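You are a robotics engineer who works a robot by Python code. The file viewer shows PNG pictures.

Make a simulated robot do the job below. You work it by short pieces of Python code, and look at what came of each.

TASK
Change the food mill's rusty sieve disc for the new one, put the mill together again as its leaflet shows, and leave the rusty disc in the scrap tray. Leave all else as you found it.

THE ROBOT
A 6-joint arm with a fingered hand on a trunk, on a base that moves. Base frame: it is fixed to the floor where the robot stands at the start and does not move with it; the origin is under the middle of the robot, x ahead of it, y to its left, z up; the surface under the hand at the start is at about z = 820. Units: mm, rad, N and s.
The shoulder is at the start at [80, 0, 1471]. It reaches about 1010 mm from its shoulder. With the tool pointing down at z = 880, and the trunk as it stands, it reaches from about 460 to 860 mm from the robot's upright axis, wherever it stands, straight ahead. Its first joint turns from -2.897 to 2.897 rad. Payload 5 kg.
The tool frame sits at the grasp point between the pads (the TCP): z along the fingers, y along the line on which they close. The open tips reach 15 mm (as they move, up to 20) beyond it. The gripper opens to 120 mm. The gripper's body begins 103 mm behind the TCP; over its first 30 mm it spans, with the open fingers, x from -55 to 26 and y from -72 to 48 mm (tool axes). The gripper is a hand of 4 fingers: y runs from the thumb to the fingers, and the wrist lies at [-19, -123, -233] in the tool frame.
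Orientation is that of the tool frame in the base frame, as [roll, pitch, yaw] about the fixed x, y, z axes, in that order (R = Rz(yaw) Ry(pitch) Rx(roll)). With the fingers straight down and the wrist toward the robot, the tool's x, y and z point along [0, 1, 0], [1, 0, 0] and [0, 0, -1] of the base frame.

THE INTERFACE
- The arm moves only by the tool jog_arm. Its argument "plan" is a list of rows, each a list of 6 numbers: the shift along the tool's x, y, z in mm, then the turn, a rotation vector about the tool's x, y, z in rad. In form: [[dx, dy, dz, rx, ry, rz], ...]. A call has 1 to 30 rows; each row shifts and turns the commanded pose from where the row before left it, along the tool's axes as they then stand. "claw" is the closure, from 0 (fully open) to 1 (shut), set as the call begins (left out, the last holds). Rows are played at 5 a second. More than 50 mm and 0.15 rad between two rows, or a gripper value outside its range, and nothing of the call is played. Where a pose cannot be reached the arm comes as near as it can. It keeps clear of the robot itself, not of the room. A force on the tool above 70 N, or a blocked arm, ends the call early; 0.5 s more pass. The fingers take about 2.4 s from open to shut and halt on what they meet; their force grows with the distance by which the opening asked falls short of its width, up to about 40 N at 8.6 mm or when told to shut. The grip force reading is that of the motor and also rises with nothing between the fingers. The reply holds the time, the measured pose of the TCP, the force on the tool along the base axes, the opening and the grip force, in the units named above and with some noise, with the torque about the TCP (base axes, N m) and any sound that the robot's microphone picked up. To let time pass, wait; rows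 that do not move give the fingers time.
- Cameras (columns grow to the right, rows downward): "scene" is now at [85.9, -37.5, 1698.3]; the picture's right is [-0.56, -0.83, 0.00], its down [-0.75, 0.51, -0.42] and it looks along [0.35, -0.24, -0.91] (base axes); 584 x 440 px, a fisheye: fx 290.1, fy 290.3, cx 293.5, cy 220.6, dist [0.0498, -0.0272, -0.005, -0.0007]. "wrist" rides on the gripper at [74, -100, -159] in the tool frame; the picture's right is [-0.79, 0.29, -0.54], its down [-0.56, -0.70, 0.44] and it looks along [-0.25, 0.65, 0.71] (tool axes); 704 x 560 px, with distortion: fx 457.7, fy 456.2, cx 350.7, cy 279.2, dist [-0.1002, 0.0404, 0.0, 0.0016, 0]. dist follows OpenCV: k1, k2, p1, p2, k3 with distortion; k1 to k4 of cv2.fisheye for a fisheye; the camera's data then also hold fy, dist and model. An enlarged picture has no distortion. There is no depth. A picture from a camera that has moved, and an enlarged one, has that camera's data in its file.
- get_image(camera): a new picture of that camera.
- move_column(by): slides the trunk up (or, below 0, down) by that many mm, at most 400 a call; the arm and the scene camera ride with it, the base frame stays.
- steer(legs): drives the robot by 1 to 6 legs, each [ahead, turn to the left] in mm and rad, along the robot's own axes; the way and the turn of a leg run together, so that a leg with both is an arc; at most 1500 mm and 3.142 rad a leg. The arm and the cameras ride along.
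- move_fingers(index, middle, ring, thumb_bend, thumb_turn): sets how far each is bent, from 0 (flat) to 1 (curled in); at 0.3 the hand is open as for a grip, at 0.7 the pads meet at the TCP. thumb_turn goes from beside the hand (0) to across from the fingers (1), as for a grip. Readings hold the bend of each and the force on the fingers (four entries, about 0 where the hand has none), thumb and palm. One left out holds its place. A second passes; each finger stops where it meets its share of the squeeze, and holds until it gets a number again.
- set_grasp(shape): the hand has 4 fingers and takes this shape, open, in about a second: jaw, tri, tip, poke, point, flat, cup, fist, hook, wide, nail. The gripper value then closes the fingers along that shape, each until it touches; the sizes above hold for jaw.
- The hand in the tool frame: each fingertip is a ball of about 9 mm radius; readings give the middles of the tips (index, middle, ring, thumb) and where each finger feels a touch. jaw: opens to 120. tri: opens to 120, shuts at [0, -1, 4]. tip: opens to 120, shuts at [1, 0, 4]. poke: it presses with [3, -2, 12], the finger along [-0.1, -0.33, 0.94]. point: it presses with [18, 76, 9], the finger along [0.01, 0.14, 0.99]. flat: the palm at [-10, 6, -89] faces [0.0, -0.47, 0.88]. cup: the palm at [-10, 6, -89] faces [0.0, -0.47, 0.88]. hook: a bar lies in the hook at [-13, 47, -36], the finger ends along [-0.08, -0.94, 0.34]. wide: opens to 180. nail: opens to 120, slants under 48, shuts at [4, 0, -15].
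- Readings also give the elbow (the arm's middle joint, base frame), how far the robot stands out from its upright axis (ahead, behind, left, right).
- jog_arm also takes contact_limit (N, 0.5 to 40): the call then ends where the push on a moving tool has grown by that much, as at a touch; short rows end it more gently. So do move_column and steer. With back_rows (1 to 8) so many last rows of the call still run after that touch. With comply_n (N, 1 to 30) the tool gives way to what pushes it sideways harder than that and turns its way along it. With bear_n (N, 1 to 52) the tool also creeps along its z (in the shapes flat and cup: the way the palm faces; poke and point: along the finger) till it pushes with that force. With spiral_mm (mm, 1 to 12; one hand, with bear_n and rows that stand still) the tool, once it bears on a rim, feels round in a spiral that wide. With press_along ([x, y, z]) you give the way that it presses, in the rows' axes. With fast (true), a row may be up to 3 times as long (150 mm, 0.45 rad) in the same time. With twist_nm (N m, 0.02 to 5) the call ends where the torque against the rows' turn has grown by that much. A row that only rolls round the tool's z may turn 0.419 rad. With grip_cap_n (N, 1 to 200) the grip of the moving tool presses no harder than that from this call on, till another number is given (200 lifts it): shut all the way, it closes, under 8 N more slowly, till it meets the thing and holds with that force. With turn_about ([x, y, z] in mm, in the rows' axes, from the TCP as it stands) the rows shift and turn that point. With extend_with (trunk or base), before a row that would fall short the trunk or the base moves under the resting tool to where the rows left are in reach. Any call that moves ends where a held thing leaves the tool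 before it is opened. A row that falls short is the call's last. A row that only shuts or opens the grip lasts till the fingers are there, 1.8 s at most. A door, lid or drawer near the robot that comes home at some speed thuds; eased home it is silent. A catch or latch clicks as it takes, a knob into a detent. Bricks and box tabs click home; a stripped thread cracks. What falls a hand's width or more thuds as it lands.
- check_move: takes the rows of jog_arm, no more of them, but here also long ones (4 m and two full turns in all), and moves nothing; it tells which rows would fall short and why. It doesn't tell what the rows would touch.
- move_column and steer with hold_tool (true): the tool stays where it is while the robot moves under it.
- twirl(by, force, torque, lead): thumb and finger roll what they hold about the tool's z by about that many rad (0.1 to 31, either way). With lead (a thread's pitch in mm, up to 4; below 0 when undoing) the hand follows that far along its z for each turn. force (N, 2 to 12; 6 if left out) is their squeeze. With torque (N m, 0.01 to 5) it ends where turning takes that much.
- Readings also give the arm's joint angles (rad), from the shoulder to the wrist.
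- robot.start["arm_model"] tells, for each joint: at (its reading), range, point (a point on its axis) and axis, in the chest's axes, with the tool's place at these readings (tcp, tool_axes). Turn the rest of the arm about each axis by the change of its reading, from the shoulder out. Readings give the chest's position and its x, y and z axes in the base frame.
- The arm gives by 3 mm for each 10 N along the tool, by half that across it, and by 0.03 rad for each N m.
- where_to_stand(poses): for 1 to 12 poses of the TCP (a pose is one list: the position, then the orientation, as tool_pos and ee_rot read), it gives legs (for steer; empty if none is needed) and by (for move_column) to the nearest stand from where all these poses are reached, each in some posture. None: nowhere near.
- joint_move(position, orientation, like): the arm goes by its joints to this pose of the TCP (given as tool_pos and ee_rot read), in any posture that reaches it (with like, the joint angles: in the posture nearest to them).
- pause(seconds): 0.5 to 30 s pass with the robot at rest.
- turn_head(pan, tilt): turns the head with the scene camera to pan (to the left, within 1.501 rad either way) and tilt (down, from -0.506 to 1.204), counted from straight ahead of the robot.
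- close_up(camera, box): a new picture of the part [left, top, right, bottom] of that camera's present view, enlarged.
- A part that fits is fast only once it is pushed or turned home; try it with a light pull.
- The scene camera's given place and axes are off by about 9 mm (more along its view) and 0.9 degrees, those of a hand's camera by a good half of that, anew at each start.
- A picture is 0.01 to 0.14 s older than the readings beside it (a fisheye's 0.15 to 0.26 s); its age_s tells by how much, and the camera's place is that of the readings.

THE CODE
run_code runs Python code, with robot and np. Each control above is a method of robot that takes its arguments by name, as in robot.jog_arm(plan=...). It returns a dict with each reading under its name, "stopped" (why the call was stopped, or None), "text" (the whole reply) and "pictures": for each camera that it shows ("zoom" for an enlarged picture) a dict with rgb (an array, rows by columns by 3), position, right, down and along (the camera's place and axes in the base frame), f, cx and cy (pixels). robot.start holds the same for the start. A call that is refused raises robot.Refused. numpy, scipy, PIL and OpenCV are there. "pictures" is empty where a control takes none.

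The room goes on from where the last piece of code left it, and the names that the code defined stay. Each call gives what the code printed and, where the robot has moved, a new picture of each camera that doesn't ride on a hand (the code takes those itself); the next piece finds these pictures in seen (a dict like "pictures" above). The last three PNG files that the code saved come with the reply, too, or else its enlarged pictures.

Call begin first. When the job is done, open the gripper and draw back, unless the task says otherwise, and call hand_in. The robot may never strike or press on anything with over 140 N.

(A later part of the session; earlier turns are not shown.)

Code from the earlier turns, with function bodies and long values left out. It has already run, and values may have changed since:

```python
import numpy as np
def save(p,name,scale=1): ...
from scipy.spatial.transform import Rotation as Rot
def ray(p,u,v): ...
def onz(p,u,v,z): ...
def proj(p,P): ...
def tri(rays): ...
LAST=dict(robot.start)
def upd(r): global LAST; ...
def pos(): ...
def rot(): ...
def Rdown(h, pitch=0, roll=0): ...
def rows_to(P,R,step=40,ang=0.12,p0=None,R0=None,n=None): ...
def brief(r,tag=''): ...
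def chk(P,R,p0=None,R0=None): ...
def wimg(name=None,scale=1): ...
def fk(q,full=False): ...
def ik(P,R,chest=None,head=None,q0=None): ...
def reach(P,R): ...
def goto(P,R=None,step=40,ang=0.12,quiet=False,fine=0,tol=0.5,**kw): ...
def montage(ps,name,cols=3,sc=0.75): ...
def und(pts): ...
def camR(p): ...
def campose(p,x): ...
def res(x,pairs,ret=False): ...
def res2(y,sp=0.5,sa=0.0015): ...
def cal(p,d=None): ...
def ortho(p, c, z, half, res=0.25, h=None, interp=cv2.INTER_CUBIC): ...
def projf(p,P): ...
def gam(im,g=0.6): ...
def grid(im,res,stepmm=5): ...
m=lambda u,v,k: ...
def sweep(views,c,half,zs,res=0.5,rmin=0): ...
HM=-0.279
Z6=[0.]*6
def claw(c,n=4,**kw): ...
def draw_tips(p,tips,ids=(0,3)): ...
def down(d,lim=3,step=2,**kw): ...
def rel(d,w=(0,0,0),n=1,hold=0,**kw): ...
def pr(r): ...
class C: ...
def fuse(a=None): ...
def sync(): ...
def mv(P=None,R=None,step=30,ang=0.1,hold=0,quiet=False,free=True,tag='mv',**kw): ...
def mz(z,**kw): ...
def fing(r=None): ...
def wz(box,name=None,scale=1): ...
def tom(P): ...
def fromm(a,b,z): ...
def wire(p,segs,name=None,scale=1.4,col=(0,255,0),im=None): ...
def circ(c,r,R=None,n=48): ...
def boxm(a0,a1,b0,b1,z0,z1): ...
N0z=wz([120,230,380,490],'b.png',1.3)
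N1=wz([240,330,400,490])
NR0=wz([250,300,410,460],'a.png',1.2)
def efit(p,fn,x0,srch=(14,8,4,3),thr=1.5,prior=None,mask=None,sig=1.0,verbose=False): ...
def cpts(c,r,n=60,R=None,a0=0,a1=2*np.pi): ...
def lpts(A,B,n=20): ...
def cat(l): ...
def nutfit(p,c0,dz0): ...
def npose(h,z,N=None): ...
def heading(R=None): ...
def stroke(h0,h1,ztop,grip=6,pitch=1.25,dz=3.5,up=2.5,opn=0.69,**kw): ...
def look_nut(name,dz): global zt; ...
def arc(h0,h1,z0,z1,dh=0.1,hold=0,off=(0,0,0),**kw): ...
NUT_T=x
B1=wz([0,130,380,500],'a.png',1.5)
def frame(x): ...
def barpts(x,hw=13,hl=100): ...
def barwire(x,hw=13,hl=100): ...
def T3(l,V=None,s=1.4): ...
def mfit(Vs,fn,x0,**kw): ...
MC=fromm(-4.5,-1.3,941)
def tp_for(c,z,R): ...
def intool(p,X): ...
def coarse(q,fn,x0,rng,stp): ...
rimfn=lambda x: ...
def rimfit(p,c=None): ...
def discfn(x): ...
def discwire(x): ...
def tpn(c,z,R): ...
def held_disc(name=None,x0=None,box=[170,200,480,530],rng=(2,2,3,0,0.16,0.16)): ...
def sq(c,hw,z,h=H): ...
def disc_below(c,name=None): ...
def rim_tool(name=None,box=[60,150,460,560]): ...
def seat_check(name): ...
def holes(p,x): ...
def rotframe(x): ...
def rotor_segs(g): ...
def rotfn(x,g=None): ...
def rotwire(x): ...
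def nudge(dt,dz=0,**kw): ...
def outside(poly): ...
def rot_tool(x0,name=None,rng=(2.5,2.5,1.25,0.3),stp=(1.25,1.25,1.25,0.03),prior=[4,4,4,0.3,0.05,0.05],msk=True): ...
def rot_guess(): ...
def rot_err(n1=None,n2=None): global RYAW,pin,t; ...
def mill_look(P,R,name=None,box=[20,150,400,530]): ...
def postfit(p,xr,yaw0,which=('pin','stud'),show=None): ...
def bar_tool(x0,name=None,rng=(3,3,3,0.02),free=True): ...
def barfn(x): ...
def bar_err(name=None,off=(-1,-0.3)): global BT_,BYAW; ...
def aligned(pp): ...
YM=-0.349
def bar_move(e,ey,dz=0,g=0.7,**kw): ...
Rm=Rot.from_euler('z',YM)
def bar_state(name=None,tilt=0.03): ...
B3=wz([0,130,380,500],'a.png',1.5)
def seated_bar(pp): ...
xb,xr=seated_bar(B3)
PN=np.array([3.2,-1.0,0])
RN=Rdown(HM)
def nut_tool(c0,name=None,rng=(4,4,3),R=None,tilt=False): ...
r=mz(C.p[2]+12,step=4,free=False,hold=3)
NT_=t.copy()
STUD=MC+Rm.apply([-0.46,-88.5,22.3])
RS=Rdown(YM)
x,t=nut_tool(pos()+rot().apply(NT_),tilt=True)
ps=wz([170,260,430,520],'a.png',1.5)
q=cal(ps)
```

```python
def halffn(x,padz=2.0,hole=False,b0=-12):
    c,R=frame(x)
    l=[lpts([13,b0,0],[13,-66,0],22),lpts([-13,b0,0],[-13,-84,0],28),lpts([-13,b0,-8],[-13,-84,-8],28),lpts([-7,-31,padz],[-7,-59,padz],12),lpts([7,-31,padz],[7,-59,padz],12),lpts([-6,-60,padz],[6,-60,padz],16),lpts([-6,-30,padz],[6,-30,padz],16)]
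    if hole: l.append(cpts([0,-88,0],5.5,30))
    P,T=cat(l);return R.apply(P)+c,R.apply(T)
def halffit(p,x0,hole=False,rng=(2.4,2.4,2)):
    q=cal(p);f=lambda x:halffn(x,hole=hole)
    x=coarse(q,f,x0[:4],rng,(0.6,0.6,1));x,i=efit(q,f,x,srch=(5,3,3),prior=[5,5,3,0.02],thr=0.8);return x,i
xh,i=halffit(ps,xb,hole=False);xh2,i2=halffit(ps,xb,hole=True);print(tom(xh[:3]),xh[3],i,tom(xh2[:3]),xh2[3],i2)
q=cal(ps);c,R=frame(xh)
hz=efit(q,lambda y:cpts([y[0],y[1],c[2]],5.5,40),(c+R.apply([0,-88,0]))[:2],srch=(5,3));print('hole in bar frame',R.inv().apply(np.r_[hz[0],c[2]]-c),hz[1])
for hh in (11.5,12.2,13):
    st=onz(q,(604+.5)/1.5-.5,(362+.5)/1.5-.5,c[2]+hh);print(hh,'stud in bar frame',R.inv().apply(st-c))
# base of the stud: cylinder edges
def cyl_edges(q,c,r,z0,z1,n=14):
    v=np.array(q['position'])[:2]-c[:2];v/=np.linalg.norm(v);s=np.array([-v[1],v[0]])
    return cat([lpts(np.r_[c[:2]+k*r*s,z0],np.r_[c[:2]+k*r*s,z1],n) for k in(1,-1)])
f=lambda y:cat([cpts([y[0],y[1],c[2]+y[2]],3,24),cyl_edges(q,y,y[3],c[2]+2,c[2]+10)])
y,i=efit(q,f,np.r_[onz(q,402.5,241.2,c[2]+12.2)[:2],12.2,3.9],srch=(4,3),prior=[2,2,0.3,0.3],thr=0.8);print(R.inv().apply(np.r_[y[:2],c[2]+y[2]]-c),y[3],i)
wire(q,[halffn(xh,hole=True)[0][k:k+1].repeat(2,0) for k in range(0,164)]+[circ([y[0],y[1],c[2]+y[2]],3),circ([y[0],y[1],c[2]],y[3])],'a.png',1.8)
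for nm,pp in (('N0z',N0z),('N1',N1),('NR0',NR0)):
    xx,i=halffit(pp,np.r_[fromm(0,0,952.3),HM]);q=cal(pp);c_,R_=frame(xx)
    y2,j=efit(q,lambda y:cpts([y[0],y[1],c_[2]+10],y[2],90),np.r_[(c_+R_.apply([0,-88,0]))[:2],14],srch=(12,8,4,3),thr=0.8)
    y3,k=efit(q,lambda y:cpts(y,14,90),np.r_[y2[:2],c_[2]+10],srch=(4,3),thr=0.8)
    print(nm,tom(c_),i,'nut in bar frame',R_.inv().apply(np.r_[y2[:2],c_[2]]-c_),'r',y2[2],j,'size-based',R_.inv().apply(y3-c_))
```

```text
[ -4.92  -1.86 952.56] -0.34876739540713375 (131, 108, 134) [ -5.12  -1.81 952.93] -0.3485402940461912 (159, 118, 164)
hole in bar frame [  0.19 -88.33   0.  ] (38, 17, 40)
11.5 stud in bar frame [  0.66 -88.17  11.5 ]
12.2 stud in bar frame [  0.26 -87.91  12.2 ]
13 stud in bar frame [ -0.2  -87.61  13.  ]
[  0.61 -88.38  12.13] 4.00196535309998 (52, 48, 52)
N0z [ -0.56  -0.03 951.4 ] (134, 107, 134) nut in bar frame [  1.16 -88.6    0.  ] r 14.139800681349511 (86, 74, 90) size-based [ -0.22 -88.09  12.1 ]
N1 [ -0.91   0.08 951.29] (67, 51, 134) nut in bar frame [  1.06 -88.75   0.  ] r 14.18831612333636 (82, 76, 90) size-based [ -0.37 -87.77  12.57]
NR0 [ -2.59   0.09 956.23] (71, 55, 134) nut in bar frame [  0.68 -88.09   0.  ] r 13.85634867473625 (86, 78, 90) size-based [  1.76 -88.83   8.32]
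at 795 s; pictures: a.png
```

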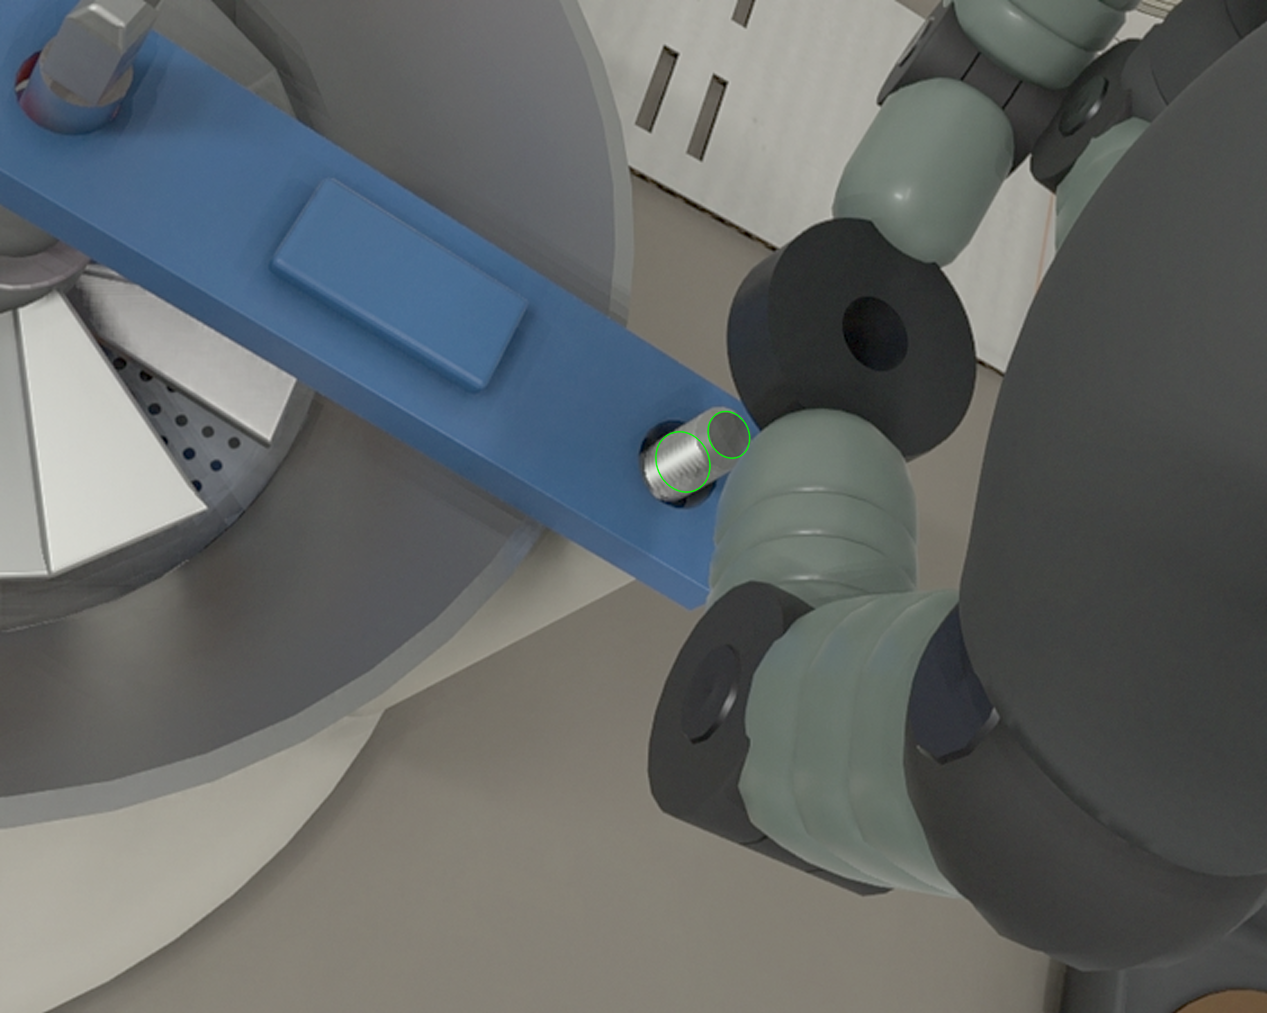

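```python
SB=np.array([0.5,-88.25,12.2]);XH=xh.copy()
def nut_err(name=None):
    global NT_
    p=wz([170,260,430,520]);q=cal(p)
    xh,i=halffit(p,XH,rng=(3,3,3));c,R=frame(xh);st=c+R.apply(SB)
    def f(x):
        Rr=Rot.from_rotvec([x[3],x[4],0]);return cat([cpts(x[:3],14.1,80,Rr),cpts(x[:3],4.2,30,Rr)])
    x=coarse(q,f,np.r_[pos()+rot().apply(NT_),0,0],(2,2,1.5),(0.5,0.5,1.5));x,j=efit(q,f,x,srch=(5,3,3),prior=[5,5,1.5,0.05,0.05],thr=0.8)
    NT_=intool(p,x[:3]);Rr=Rot.from_rotvec([x[3],x[4],0]);nb=x[:3]+Rr.apply([0,0,-10])
    o=np.array(q['position']);nb2=o+(nb-o)*(st[2]-o[2])/(nb[2]-o[2])
    e=st-nb;print('stud',tom(st),i,'nut tool',NT_,np.degrees(x[3:]),j,'stud-nut',e,'same-height',(st-nb2)[:2])
    if name:
        im=wire(q,[circ(x[:3],14.1,Rr),circ(nb,4.2,Rr),circ(nb,14.1,Rr)],scale=1.5);wire(q,[circ(st,3)]+barwire(np.r_[xh,0,0])[:1],name,1.5,(255,255,0),im)
    return e,(st-nb2)[:2]
e,e2=nut_err()
mv(C.p+[e[0]*0.8,e[1]*0.8,e[2]+3],step=4,contact_limit=3,hold=1,free=False);e,e2=nut_err()
for k in range(6):
    if np.linalg.norm(e[:2])<0.7: break
    mv(C.p+[e[0]*0.5,e[1]*0.5,0],free=False,quiet=True,hold=1);e,e2=nut_err()
r=mz(C.p[2]+e[2]-4,step=0.7,contact_limit=2,free=False)
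r=upd(robot.pause(seconds=0.5));print(r['mean force']);fing()
e,e2=nut_err('a.png')
```

```text
stud [-10.56 -89.93 964.73] (131, 108, 134) nut tool [  4.18   0.45 -14.88] [-0.27  0.51] (100, 87, 110) stud-nut [ -1.89   0.42 -22.74] same-height [-12.83  14.84]
mv t 796.8 pos [438.5, -248.2, 964.6] rot [3.14, 0.001, 1.223] F [0.4, -0.3, 0.1] M [-0.01, 0.0, 0.0] w 22.5 ff 5.8 stopped None
stud [-11.83 -89.25 965.1 ] (130, 104, 134) nut tool [  4.09  -1.58 -15.68] [-0.22 -0.01] (100, 90, 110) stud-nut [ 0.65 -0.91 -5.17] same-height [-1.85  2.38]
stud [-10.   -89.76 963.8 ] (128, 105, 134) nut tool [  2.33   0.7  -14.43] [-0.11 -0.16] (100, 83, 110) stud-nut [-0.1  -0.32 -4.42] same-height [-2.23  2.49]
mv t 800.1 pos [439.5, -248.4, 956.3] rot [3.14, 0.003, 1.223] F [0.0, 0.2, 0.9] M [-0.01, 0.03, -0.01] w 21.7 ff 5.6 stopped None
[-0.75, -0.44, -0.19]
   tips [4.0, 20.0, -13.8] [-10.7, -3.3, -69.3] [3.1, -21.1, -16.0] ff [6.1, 0.0, 0.1, 0.0, 6.2, 0.0] touch [[4.6, 12.5, -14.9], None, None, [3.2, -14.1, -16.0]] w 21.7 5.9 
stud [-10.92 -89.63 966.21] (127, 104, 134) nut tool [  3.77  -0.08 -16.72] [-2.27  2.23] (98, 84, 110) stud-nut [-0.49 -0.06  3.38] same-height [ 1.13 -2.21]
at 801 s; pictures: scene, a.png
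```

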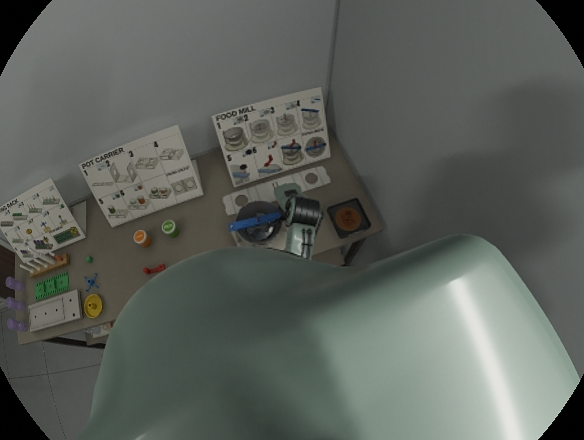

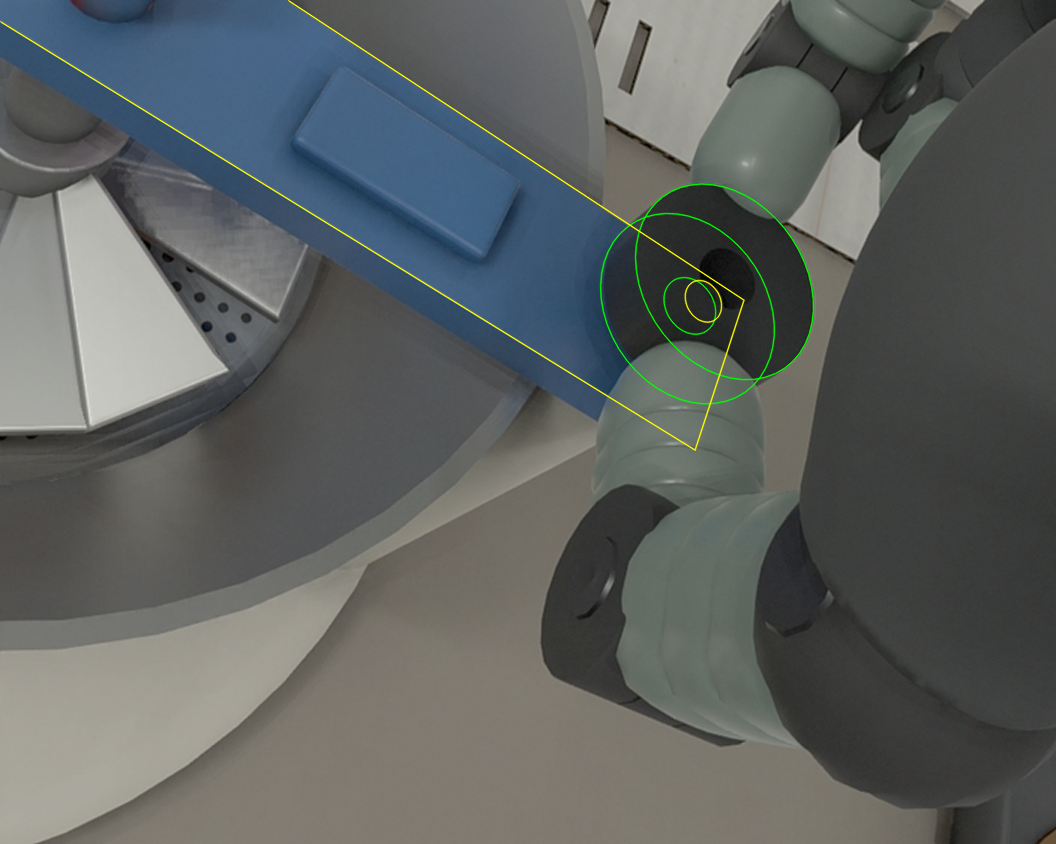

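```python
r=mz(C.p[2]-7,step=0.7,contact_limit=2,free=False)
r=upd(robot.pause(seconds=0.5));print(r['mean force']);fing()
e,e2=nut_err('a.png')
p=wz([290,310,410,430],'b.png',1.1)
```

```text
mv t 802.8 pos [439.1, -248.2, 953.2] rot [3.14, 0.001, 1.223] F [0.3, 0.9, 0.2] M [0.0, 0.0, 0.0] w 21.7 ff 5.9 stopped stopped in row 9: the force on the tool changed by as much as was asked; the commanded pose now lies on the row's line, as far along as the tool got
[-0.24, 0.45, 0.54]
   tips [4.4, 18.9, -15.4] [-10.7, -3.3, -69.3] [3.1, -21.1, -16.0] ff [6.8, 0.0, 0.1, 0.0, 7.2, 0.1] touch [[3.9, 12.6, -15.2], None, None, [2.9, -15.0, -16.4]] w 21.6 6.3 
stud [-11.04 -89.8  964.43] (125, 101, 134) nut tool [  2.77  -0.47 -14.5 ] [0.03 0.41] (101, 91, 110) stud-nut [ 0.13 -0.01  6.73] same-height [ 3.36 -4.28]
at 803 s; pictures: scene, a.png, b.png
```

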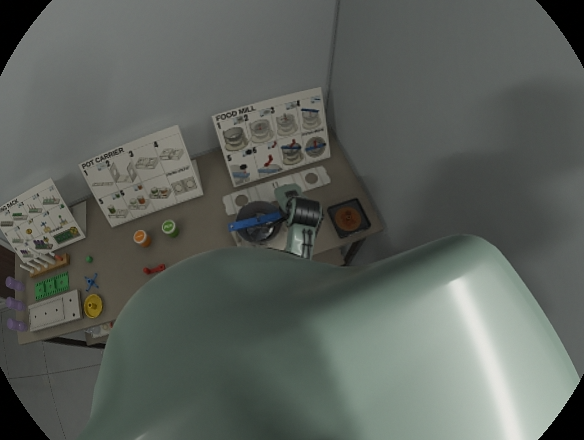

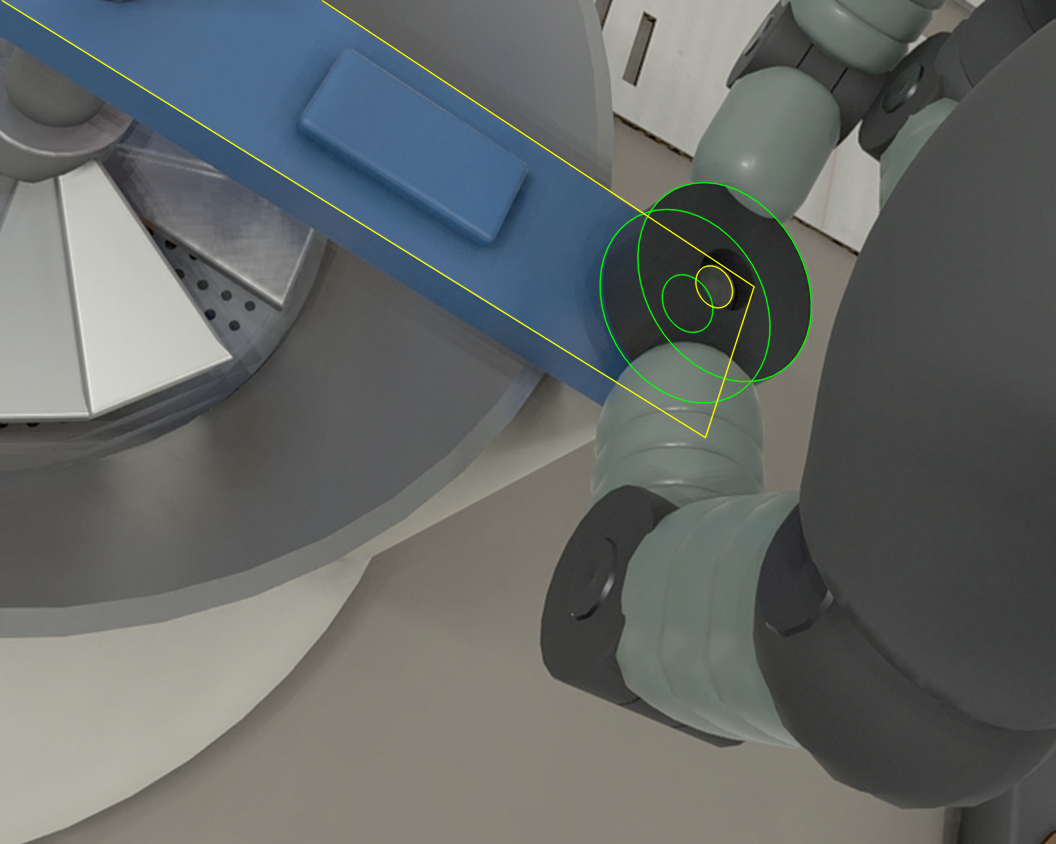

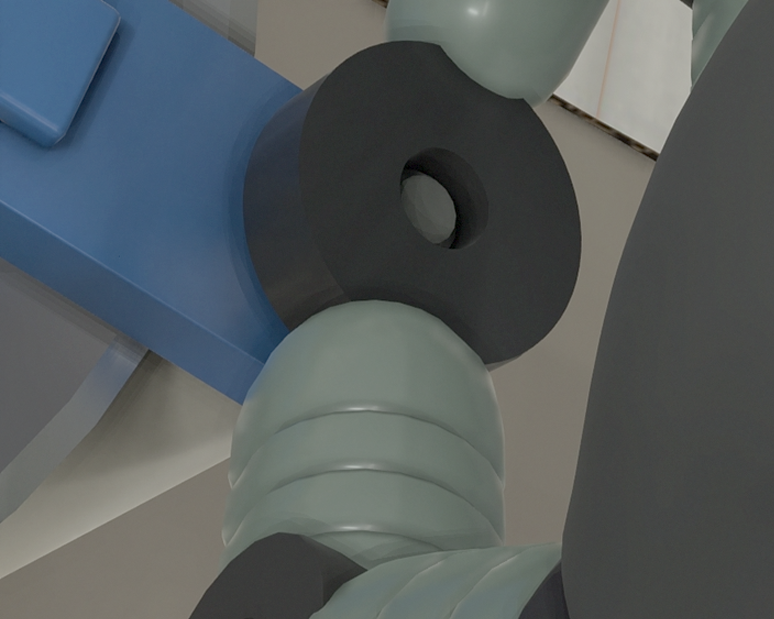

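```python
r=claw(0.68,5);fing()
mz(1000,step=8,contact_limit=4)
upd(robot.set_grasp(shape='tip'));claw(0.69,5)
NUT=fromm(-11.0,-89.6,964.2);HM2=-0.349;zt=967.7
P,R=npose(HM2,985);mv(P,R,step=10)
P,R=npose(HM2,zt+5);mv(P,R,step=4,contact_limit=4,hold=1)
def protr(name=None,dz0=None):
    p=wz([250,300,410,460]);q=cal(p)
    f=lambda x:cat([cpts(x,14.1,90)])
    x=coarse(q,f,np.r_[NUT[:2],zt],(3,3,3),(0.6,0.6,1.5));x,i=efit(q,f,x,srch=(5,3,3),prior=[5,5,3],thr=0.8)
    g=lambda s:cpts([x[0],x[1],x[2]+s[0]],3.0,40)
    s=coarse(q,g,[(965.3-zt) if dz0 is None else dz0],(2.0,),(0.1,));s,j=efit(q,g,s,srch=(3,3),prior=[2],thr=0.5)
    print('nut',tom(x),i,'tool',intool(p,x),'stud above nut %.2f'%s[0],j)
    if name: wire(q,[circ(x,14.1),circ(x+[0,0,s[0]],3)],name,1.1)
    return s[0],x
s0,x=protr('a.png')
for k in range(3):
    zt,r=stroke(0.55,-1.25,zt,dz=3.0,twist_nm=0.15)
    if r['stopped'] or np.linalg.norm(r['mean force'])>4.5: break
arc(heading(C.R),HM2,C.p[2]+2,zt+5,hold=1,dh=0.13);fuse()
s1,x=protr('b.png');print(zt)
```

```text
tips [3.0, 28.3, -14.7] [-10.7, -4.9, -56.0] [2.2, -30.5, -17.1] ff [0.0, 0.0, 0.0, 0.0, 0.0, 0.0] touch None w 38.2 0.1 
mv t 807.6 pos [438.5, -247.4, 999.8] rot [3.14, 0.003, 1.223] F [-0.9, 0.1, 0.6] M [-0.01, 0.03, -0.01] w 38.2 ff 0.1 stopped None
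mv t 812.3 pos [440.7, -245.7, 984.7] rot [3.14, 0.001, 1.223] F [0.2, -0.1, -0.2] M [0.0, -0.03, 0.01] w 39.1 ff 0.1 stopped None
mv t 813.6 pos [440.2, -246.3, 971.6] rot [3.14, 0.001, 1.223] F [-0.2, 0.2, -0.1] M [0.05, 0.0, 0.02] w 39.1 ff 0.0 stopped None
nut [-11.23 -89.87 967.18] (90, 87, 90) tool [ 0.5  -0.98  4.42] stud above nut -2.71 (37, 29, 40)
z 967.7 w 24.2 23.2 F0 [-0.04 -0.21  0.12] F1 [-4.11 -0.82  0.06] M [-0.03, -0.01, 0.03] mid0 [-0.2 -2.1  4.4] mid1 [-0.6  -2.05  4.25] ff 5.2 5.4 4.8 5.6 d [-0.99  0.11 -0.74] 
z 967.3 w 22.4 22.5 F0 [0.51 0.26 0.32] F1 [-1.85  0.26 -0.07] M [-0.04, 0.03, 0.05] mid0 [ 1.2  -1.6   3.95] mid1 [ 1.2  -1.6   3.95] ff 7.1 5.0 5.0 6.1 d [ 0.11 -0.69  0.22] 
z 967.0 w 24.6 22.0 F0 [ 0.6  -0.06 -0.05] F1 [-1.49  0.29  0.07] M [-0.01, 0.02, -0.01] mid0 [ 0.8  -1.95  4.25] mid1 [ 0.55 -2.45  5.  ] ff 5.6 5.1 2.3 2.4 d [-0.29 -0.49  2.07] 
nut [-10.53 -90.68 966.97] (90, 89, 90) tool [0.21 0.76 3.34] stud above nut -1.75 (40, 40, 40)
966.6257041341298
at 850 s; pictures: scene, a.png, b.png
```

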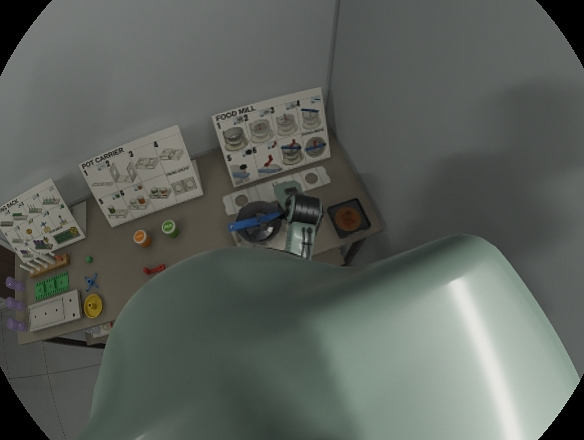

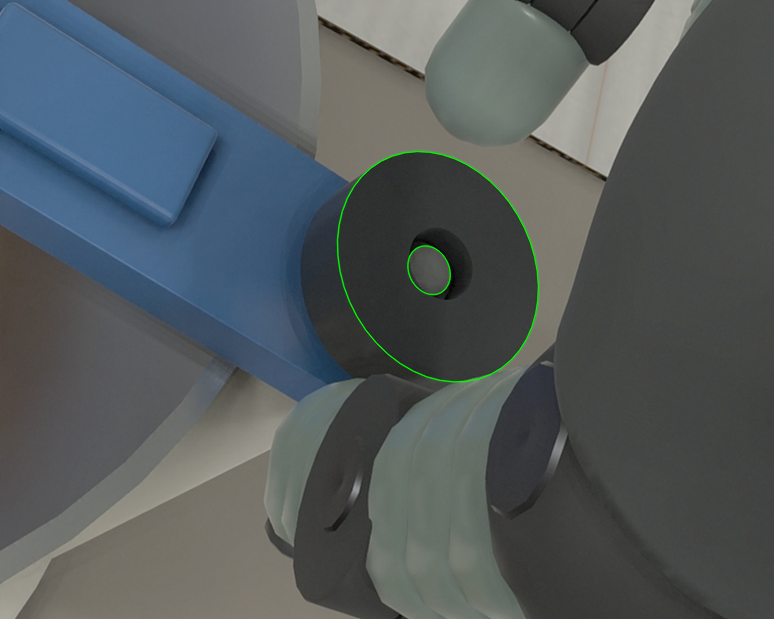

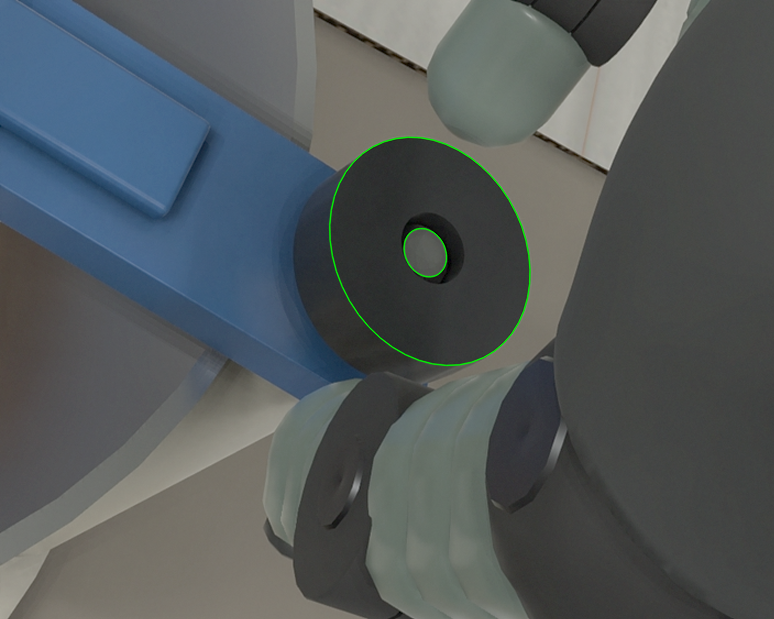

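```python
for k in range(8):
    zt,r=stroke(HM2+0.55,HM2-0.6,zt,dz=3.0,twist_nm=0.15,off=(-0.5,0,0))
    if r['stopped'] or np.linalg.norm(r['mean force'])>5: break
arc(heading(C.R),HM2,C.p[2]+2,zt+5,hold=1,dh=0.13);fuse()
s1,x=protr('a.png',dz0=0);print(zt)
```

```text
z 966.6 w 22.7 23.4 F0 [ 0.19 -0.24  0.18] F1 [ 1.11 -0.51  0.19] M [0.0, 0.01, 0.05] mid0 [ 0.5  -1.15  3.65] mid1 [ 0.5  -1.15  3.65] ff 5.8 5.3 6.0 5.3 d [-0.43 -0.09  0.7 ] 
z 966.4 w 24.5 24.4 F0 [ 0.67 -0.17  0.1 ] F1 [ 0.8   0.6  -0.16] M [0.01, 0.01, 0.0] mid0 [ 0.85 -2.15  3.85] mid1 [ 0.85 -2.15  3.85] ff 5.4 4.7 4.9 5.2 d [-0.53 -0.79  0.93] 
z 966.2 w 22.7 23.5 F0 [-0.15  0.12  0.26] F1 [ 1.1   0.01 -0.05] M [0.02, 0.0, -0.01] mid0 [ 0.65 -1.95  4.65] mid1 [ 0.65 -1.95  4.65] ff 5.6 5.6 5.9 4.6 d [-0.63 -1.29 -0.04] 
z 965.9 w 25.3 23.3 F0 [-0.29 -0.26  0.08] F1 [-0.53  0.59 -1.32] M [0.03, 0.03, 0.01] mid0 [ 0.9  -1.    3.45] mid1 [ 0.8  -0.55  3.6 ] ff 5.3 5.8 4.7 5.5 d [-0.83  0.61  0.79] 
z 965.7 w 24.8 24.8 F0 [ 0.21 -0.25  0.1 ] F1 [-1.29  0.83  0.96] M [0.01, 0.01, -0.02] mid0 [ 0.25 -1.35  3.75] mid1 [ 0.35 -0.8   4.6 ] ff 5.2 4.9 4.2 5.8 d [-0.83  0.91  1.12] 
z 965.5 w 22.1 20.3 F0 [ 0.42 -0.19 -0.08] F1 [0.05 0.24 0.34] M [0.03, 0.02, 0.03] mid0 [ 0.5  -2.    3.55] mid1 [ 0.05 -2.    4.2 ] ff 6.4 5.7 5.9 5.4 d [ 0.27 -1.19  1.95] 
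z 965.3 w 21.4 20.8 F0 [ 0.07 -0.52  0.01] F1 [-0.88  0.39 -0.06] M [0.02, -0.01, 0.05] mid0 [ 0.45 -0.9   4.75] mid1 [ 0.45 -2.2   4.45] ff 6.1 5.6 5.7 6.3 d [-0.73 -0.79  0.98] 
z 965.0 w 21.0 21.1 F0 [ 0.61 -0.25  0.02] F1 [-3.42 -1.78  0.44] M [0.0, 0.0, 0.03] mid0 [ 0.7  -1.65  4.75] mid1 [ 0.7  -1.65  4.75] ff 7.6 6.7 5.7 6.2 d [-1.13  0.51  0.7 ] 
nut [ -9.66 -90.44 964.43] (88, 87, 90) tool [0.97 1.14 6.17] stud above nut -0.01 (39, 39, 40)
964.795422288573
at 931 s; pictures: scene, a.png
```

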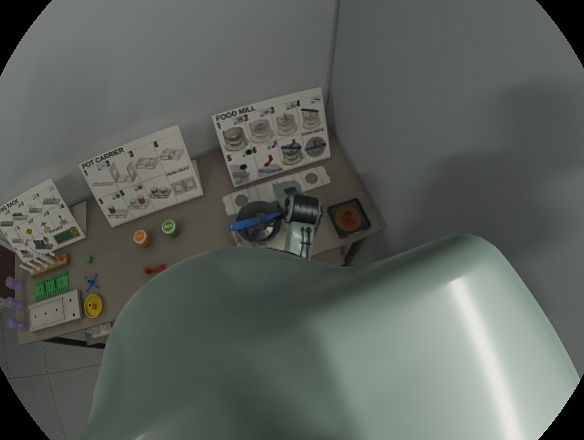

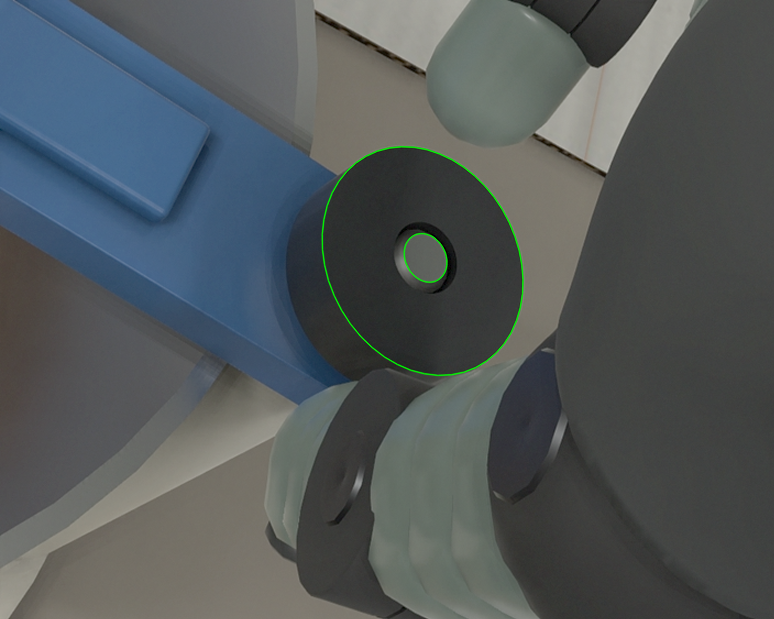

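```python
NUT=fromm(-10.6,-90.0,964.2)
for k in range(8):
    zt,r=stroke(HM2+0.52,HM2-0.58,zt,dz=3.0,twist_nm=0.12,off=(-0.6,0,0))
    if r['stopped'] or np.linalg.norm(r['mean force'])>5: break
arc(heading(C.R),HM2,C.p[2]+2,zt+5,hold=1,dh=0.13);fuse()
s1,x=protr('a.png',dz0=1.5);print(zt)
```

```text
z 964.8 w 23.0 23.5 F0 [-0.87 -0.58  0.16] F1 [-3.35  0.79 -0.16] M [0.0, 0.0, -0.01] mid0 [ 0.5  -0.75  4.45] mid1 [ 1.05 -1.25  4.8 ] ff 5.1 6.9 4.4 7.1 d [-1.42 -1.6   1.32] 
z 964.6 w 24.0 23.8 F0 [ 0.3  -0.26  0.27] F1 [ 0.03 -1.49  0.13] M [-0.02, 0.01, -0.01] mid0 [ 1.15 -2.45  4.25] mid1 [ 0.55 -2.5   4.2 ] ff 5.6 5.2 5.9 4.6 d [-0.82 -0.8   1.24] 
z 964.4 w 21.0 20.6 F0 [ 0.63 -0.17  0.07] F1 [ 0.68 -0.23  0.1 ] M [0.03, -0.04, 0.02] mid0 [ 0.1  -1.8   4.45] mid1 [-0.7  -1.95  4.45] ff 6.6 5.9 6.7 6.3 d [-0.42  0.4   1.06] 
z 964.1 w 24.7 26.4 F0 [-0.28  0.02  0.06] F1 [-0.19  0.07  0.35] M [-0.01, 0.02, 0.03] mid0 [ 0.85 -2.4   3.35] mid1 [ 0.5 -2.1  3.1] ff 4.1 5.0 4.6 4.9 d [-0.82  0.3   0.58] 
z 963.9 w 25.0 25.0 F0 [ 0.49 -0.08  0.4 ] F1 [-0.82  0.54  0.15] M [0.04, 0.01, 0.01] mid0 [ 0.45 -1.75  4.  ] mid1 [ 0.95 -2.2   3.7 ] ff 5.2 4.6 4.1 5.8 d [-1.12 -1.4   1.5 ] 
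z 963.7 w 22.2 22.9 F0 [-0.41 -0.46  0.23] F1 [-3.09  0.43 -0.27] M [-0.01, 0.03, 0.04] mid0 [ 0.45 -0.3   4.7 ] mid1 [ 0.4  -0.65  4.45] ff 5.5 5.9 3.3 5.8 d [-1.52  0.9   1.72] 
z 963.5 w 21.1 21.2 F0 [-0.87  0.   -0.07] F1 [-0.75  0.44 -0.49] M [0.01, 0.0, 0.0] mid0 [ 0.4  -1.2   4.55] mid1 [ 0.4  -1.2   4.55] ff 5.2 7.1 5.8 6.6 d [-1.72  1.1   1.74] 
z 963.3 w 20.4 19.3 F0 [-0.87 -0.15  0.23] F1 [ 0.74  1.01 -0.06] M [0.0, 0.0, 0.05] mid0 [ 0.4  -2.05  4.55] mid1 [ 1.05 -0.8   4.6 ] ff 5.6 7.2 6.3 6.6 d [-0.32  0.9   1.66] 
nut [-11.51 -90.27 962.56] (90, 88, 90) tool [ 1.2  -0.23  5.44] stud above nut 1.66 (39, 37, 40)
963.0447179145624
at 1010 s; pictures: scene, a.png
```

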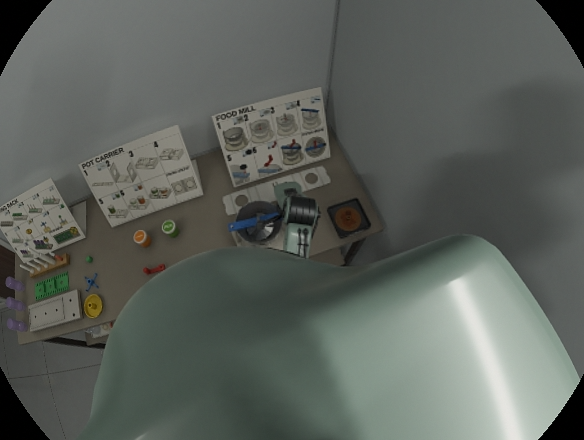

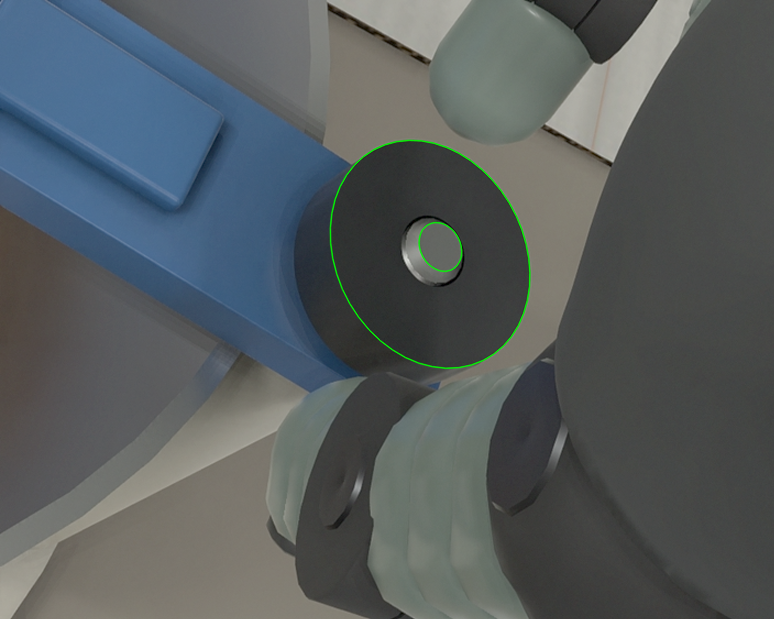

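```python
NUT=fromm(-11.0,-90.0,964.2)
def slow_stroke(grip,tw,h0=HM2+0.5,h1=HM2-0.5,dz=2.0):
    z0=963.0+dz;hc=heading(C.R)
    mz(z0+3,quiet=True,free=False);arc(hc,h0,C.p[2],z0+3,dh=0.13);fuse()
    P,R=npose(h0,z0);mv(P,R,quiet=True)
    r=claw(1.0,3,grip_cap_n=grip)
    r=arc(h0,h1,z0,z0-0.2,dh=0.04,twist_nm=tw,off=(-0.5,0,0))
    Ms=[r['moment'][2]]
    st=r['stopped']
    for k in range(4): Ms.append(upd(robot.pause(seconds=0.5))['moment'][2])
    print('turned %.2f'%(h0-heading()),'Mz',Ms,'F',LAST['mean force'],st,r.get('sound',''));fing()
    claw(0.69,2);return st
for k in range(5):
    st=slow_stroke(9,0.12)
    if st: break
zt=962.6
arc(heading(C.R),HM2,C.p[2]+2,zt+5,hold=1,dh=0.13);fuse()
s1,x=protr('a.png',dz0=2)
```

```text
turned 1.00 Mz [0.03, 0.07, 0.02, 0.01, 0.0] F [-2.1, -1.95, -0.13] None 
   tips [0.4, 20.0, 4.1] [-11.6, -2.5, -68.8] [-0.1, -21.5, 2.8] ff [6.8, 0.1, 0.0, 0.1, 7.2, 0.0] touch [[1.0, 13.9, 3.8], None, None, [0.5, -13.7, 2.3]] w 27.0 9.3 
turned 1.00 Mz [0.03, 0.03, 0.04, 0.04, 0.07] F [2.28, -3.07, -0.18] None 
   tips [1.6, 19.2, 4.5] [-11.7, -3.1, -70.1] [0.0, -22.7, 2.1] ff [10.1, 0.0, 0.0, 0.1, 6.4, 0.1] touch [[0.7, 12.5, 4.8], None, None, [0.8, -15.0, 2.9]] w 21.5 9.0 
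turned 1.00 Mz [0.09, 0.07, 0.08, 0.11, 0.1] F [-1.67, -1.91, -0.07] None 
   tips [0.8, 18.1, 4.7] [-10.3, -3.0, -69.1] [1.4, -23.6, 3.9] ff [9.5, 0.1, 0.0, 0.1, 9.1, 0.0] touch [[0.1, 12.1, 5.5], None, None, [1.1, -16.0, 4.1]] w 20.8 8.5 
STOP stopped in row 24: the torque grew by the amount asked; the commanded pose is now the measured one
turned 0.90 Mz [0.15, 0.12, 0.17, 0.15, 0.14] F [-0.57, 0.26, -0.06] stopped in row 24: the torque grew by the amount asked; the commanded pose is now the measured one 
   tips [1.2, 18.6, 5.6] [-10.9, -2.0, -69.6] [-0.5, -23.0, 3.9] ff [9.5, 0.0, 0.0, 0.0, 10.2, 0.0] touch [[0.9, 12.6, 5.3], None, None, [1.2, -16.0, 3.6]] w 20.4 9.0 
nut [-11.15 -89.95 962.81] (85, 77, 90) tool [ 0.98 -3.66  5.99] stud above nut 2.26 (38, 38, 40)
at 1070 s; pictures: scene, a.png
```

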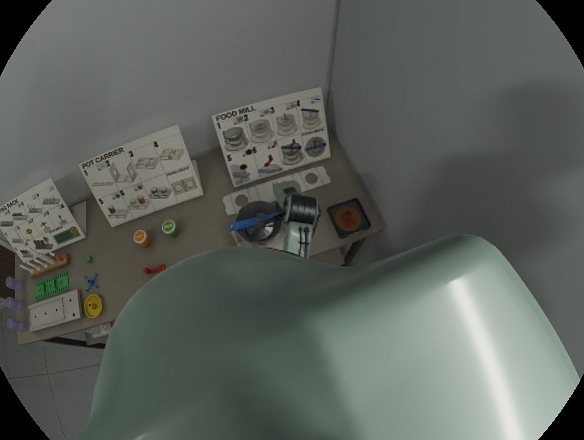

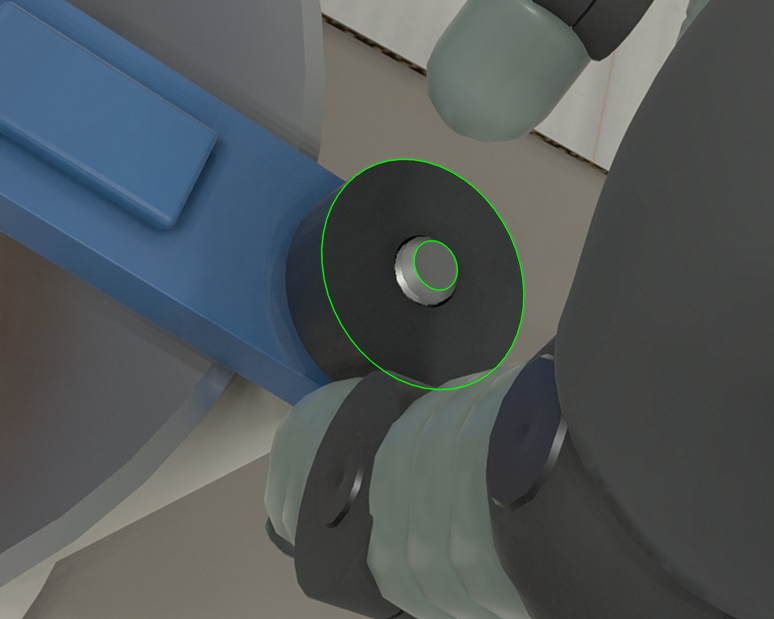

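```python
def protr_of(p,c0):
    q=cal(p);f=lambda x:cat([cpts(x,14.1,90)])
    x=coarse(q,f,c0,(3,3,3),(0.6,0.6,1.5));x,i=efit(q,f,x,srch=(5,3,3),prior=[5,5,3],thr=0.8)
    g=lambda s:cpts([x[0],x[1],x[2]+s[0]],3.0,40)
    s=coarse(q,g,[2.0],(2.0,),(0.1,));s,j=efit(q,g,s,srch=(3,3),prior=[2],thr=0.5);return s[0],i,j
print('first',protr_of(NR0,fromm(-0.3,-88.3,963)),protr_of(N1,fromm(-0.3,-88.3,963)))
st=slow_stroke(12,0.2,h0=HM2+0.3,h1=HM2-0.3)
arc(heading(C.R),HM2,C.p[2]+2,zt+5,hold=1,dh=0.13);fuse()
s1,x=protr('a.png',dz0=2)
mz(1005,step=8)
mv(fromm(-35,-85,1020),Rdown(HM),hold=1)
B4=wz([0,130,380,500],'b.png',1.5);xb,xr=seated_bar(B4)
```

```text
first (np.float64(2.2368864337753966), (86, 78, 90), (38, 36, 40)) (np.float64(2.2598726348335507), (82, 76, 90), (38, 38, 40))
turned 0.60 Mz [0.1, 0.09, 0.08, 0.04, 0.02] F [2.74, 3.52, 0.13] None 
   tips [1.6, 17.9, 4.9] [-10.7, -3.0, -69.7] [2.0, -22.1, 3.0] ff [10.8, 0.1, 0.0, 0.0, 11.7, 0.0] touch [[0.4, 12.0, 5.0], None, None, [0.0, -15.7, 3.3]] w 22.6 12.1 
nut [-10.87 -89.64 962.89] (90, 90, 90) tool [-0.31 -0.68  5.21] stud above nut 2.31 (38, 38, 40)
mv t 1086.2 pos [440.7, -244.5, 1004.9] rot [3.138, 0.004, 1.22] F [-0.1, 0.2, 0.2] M [0.03, 0.0, 0.0] w 37.7 ff 0.0 stopped None
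mv t 1087.0 pos [419.7, -232.5, 1019.4] rot [-3.14, -0.006, 1.29] F [-0.2, -0.5, 0.3] M [0.02, 0.02, 0.02] w 37.7 ff 0.0 stopped None
rim [ -4.9   -1.29 940.19] bar-rim [-0.41 -0.1   9.51] [-19.96   0.84  -0.84] (184, 179, 200) (192, 168, 222)
at 1087 s; pictures: scene, a.png, b.png
```

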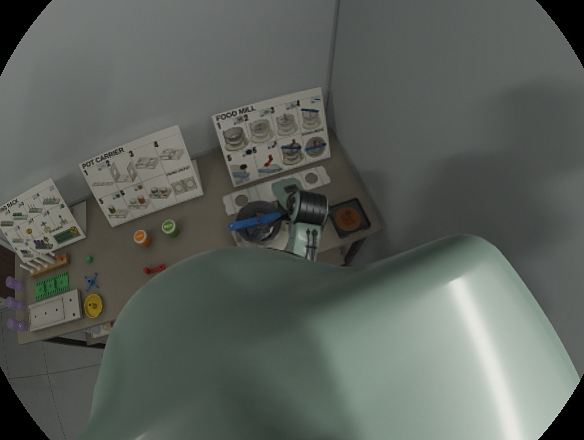

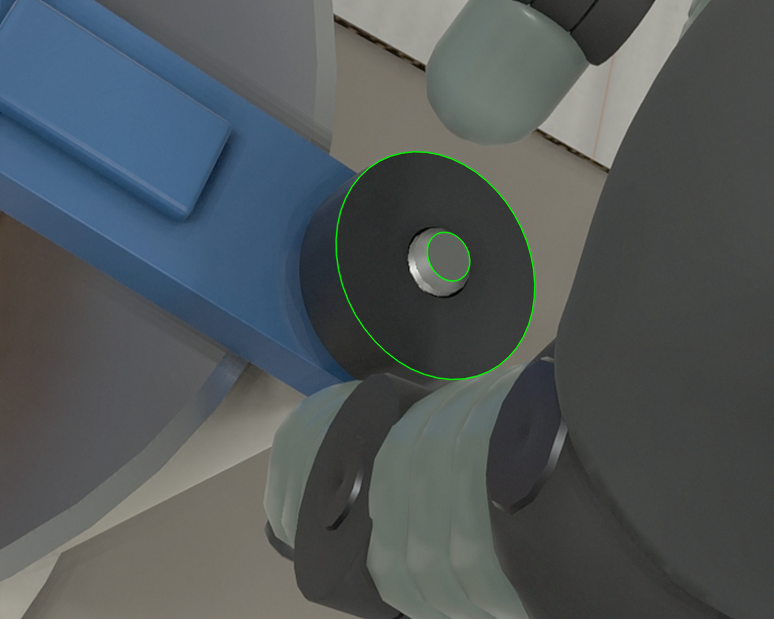

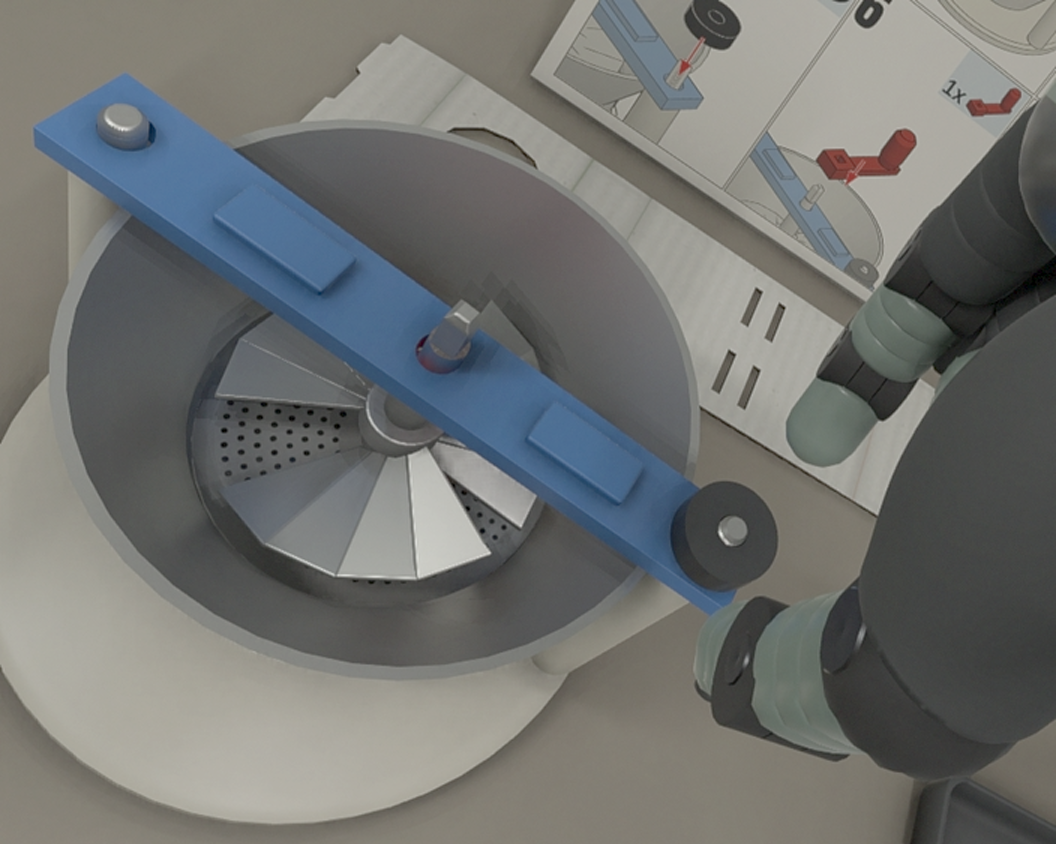

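```python
NUT=fromm(-10.9,-89.8,964.2)
P,R=npose(HM2+0.3,1000);mv(P,R)
P,R=npose(HM2+0.3,969);mv(P,R,step=6,contact_limit=4)
P,R=npose(HM2+0.3,964.3);mv(P,R,step=2,contact_limit=4)
r=claw(1.0,4,grip_cap_n=20);fing()
h=HM2+0.3
for k in range(6):
    r=arc(h,h-0.1,964.3,964.3,dh=0.025,twist_nm=0.22);h=heading(C.R)
    Mz=np.mean([r['moment'][2]]+[upd(robot.pause(seconds=0.5))['moment'][2] for _ in range(2)])
    print('h %.2f Mz %.3f'%(heading(),Mz),LAST['mean force'],LAST['fingertips'][0],LAST['fingertips'][3],r['stopped'],r.get('sound',''))
    if r['stopped'] or Mz>0.22: break
claw(0.69,3)
arc(heading(C.R),HM2,C.p[2]+2,zt+5,hold=1,dh=0.13);fuse()
s1,x=protr('a.png',dz0=2)
```

```text
mv t 1087.9 pos [439.4, -244.4, 1002.2] rot [-3.137, -0.002, 1.518] F [0.1, -0.5, -0.5] M [0.03, 0.0, -0.02] w 37.7 ff 0.0 stopped None
mv t 1089.6 pos [440.8, -245.6, 970.6] rot [-3.139, -0.003, 1.526] F [-0.1, 0.4, -1.1] M [0.0, 0.0, 0.0] w 37.7 ff 0.0 stopped None
mv t 1090.5 pos [440.4, -245.8, 965.2] rot [-3.139, -0.003, 1.526] F [0.2, 1.5, -0.1] M [-0.02, -0.02, 0.0] w 37.7 ff 0.0 stopped None
   tips [2.2, 17.9, 5.6] [-10.0, -5.2, -68.6] [0.6, -23.5, 3.2] ff [17.8, 0.0, 0.0, 0.0, 18.3, 0.0] touch [[0.8, 12.4, 4.9], None, None, [1.6, -15.2, 2.8]] w 21.7 19.9 
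h -0.14 Mz 0.120 [0.04, 0.93, 0.56] [2.2, 17.9, 5.6] [-1.0, -22.8, 3.0] None 
h -0.24 Mz 0.117 [0.06, 3.17, 2.55] [2.3, 17.1, 4.9] [2.2, -22.9, 3.6] None 
h -0.34 Mz 0.157 [0.48, 4.05, 0.92] [2.3, 17.1, 4.9] [0.9, -22.6, 3.5] None 
h -0.44 Mz 0.203 [0.8, 3.41, 0.46] [1.2, 17.6, 4.6] [-0.2, -22.5, 4.3] None 
h -0.54 Mz 0.207 [0.68, 1.53, 0.0] [1.2, 17.6, 4.6] [-0.2, -22.5, 4.3] None 
h -0.64 Mz 0.247 [-0.89, 0.21, -0.37] [1.2, 17.6, 4.6] [-1.7, -23.2, 2.9] None 
nut [-11.31 -90.   962.4 ] (86, 79, 90) tool [-1.59 -3.32  6.4 ] stud above nut 2.32 (38, 38, 40)
at 1108 s; pictures: scene, a.png
```

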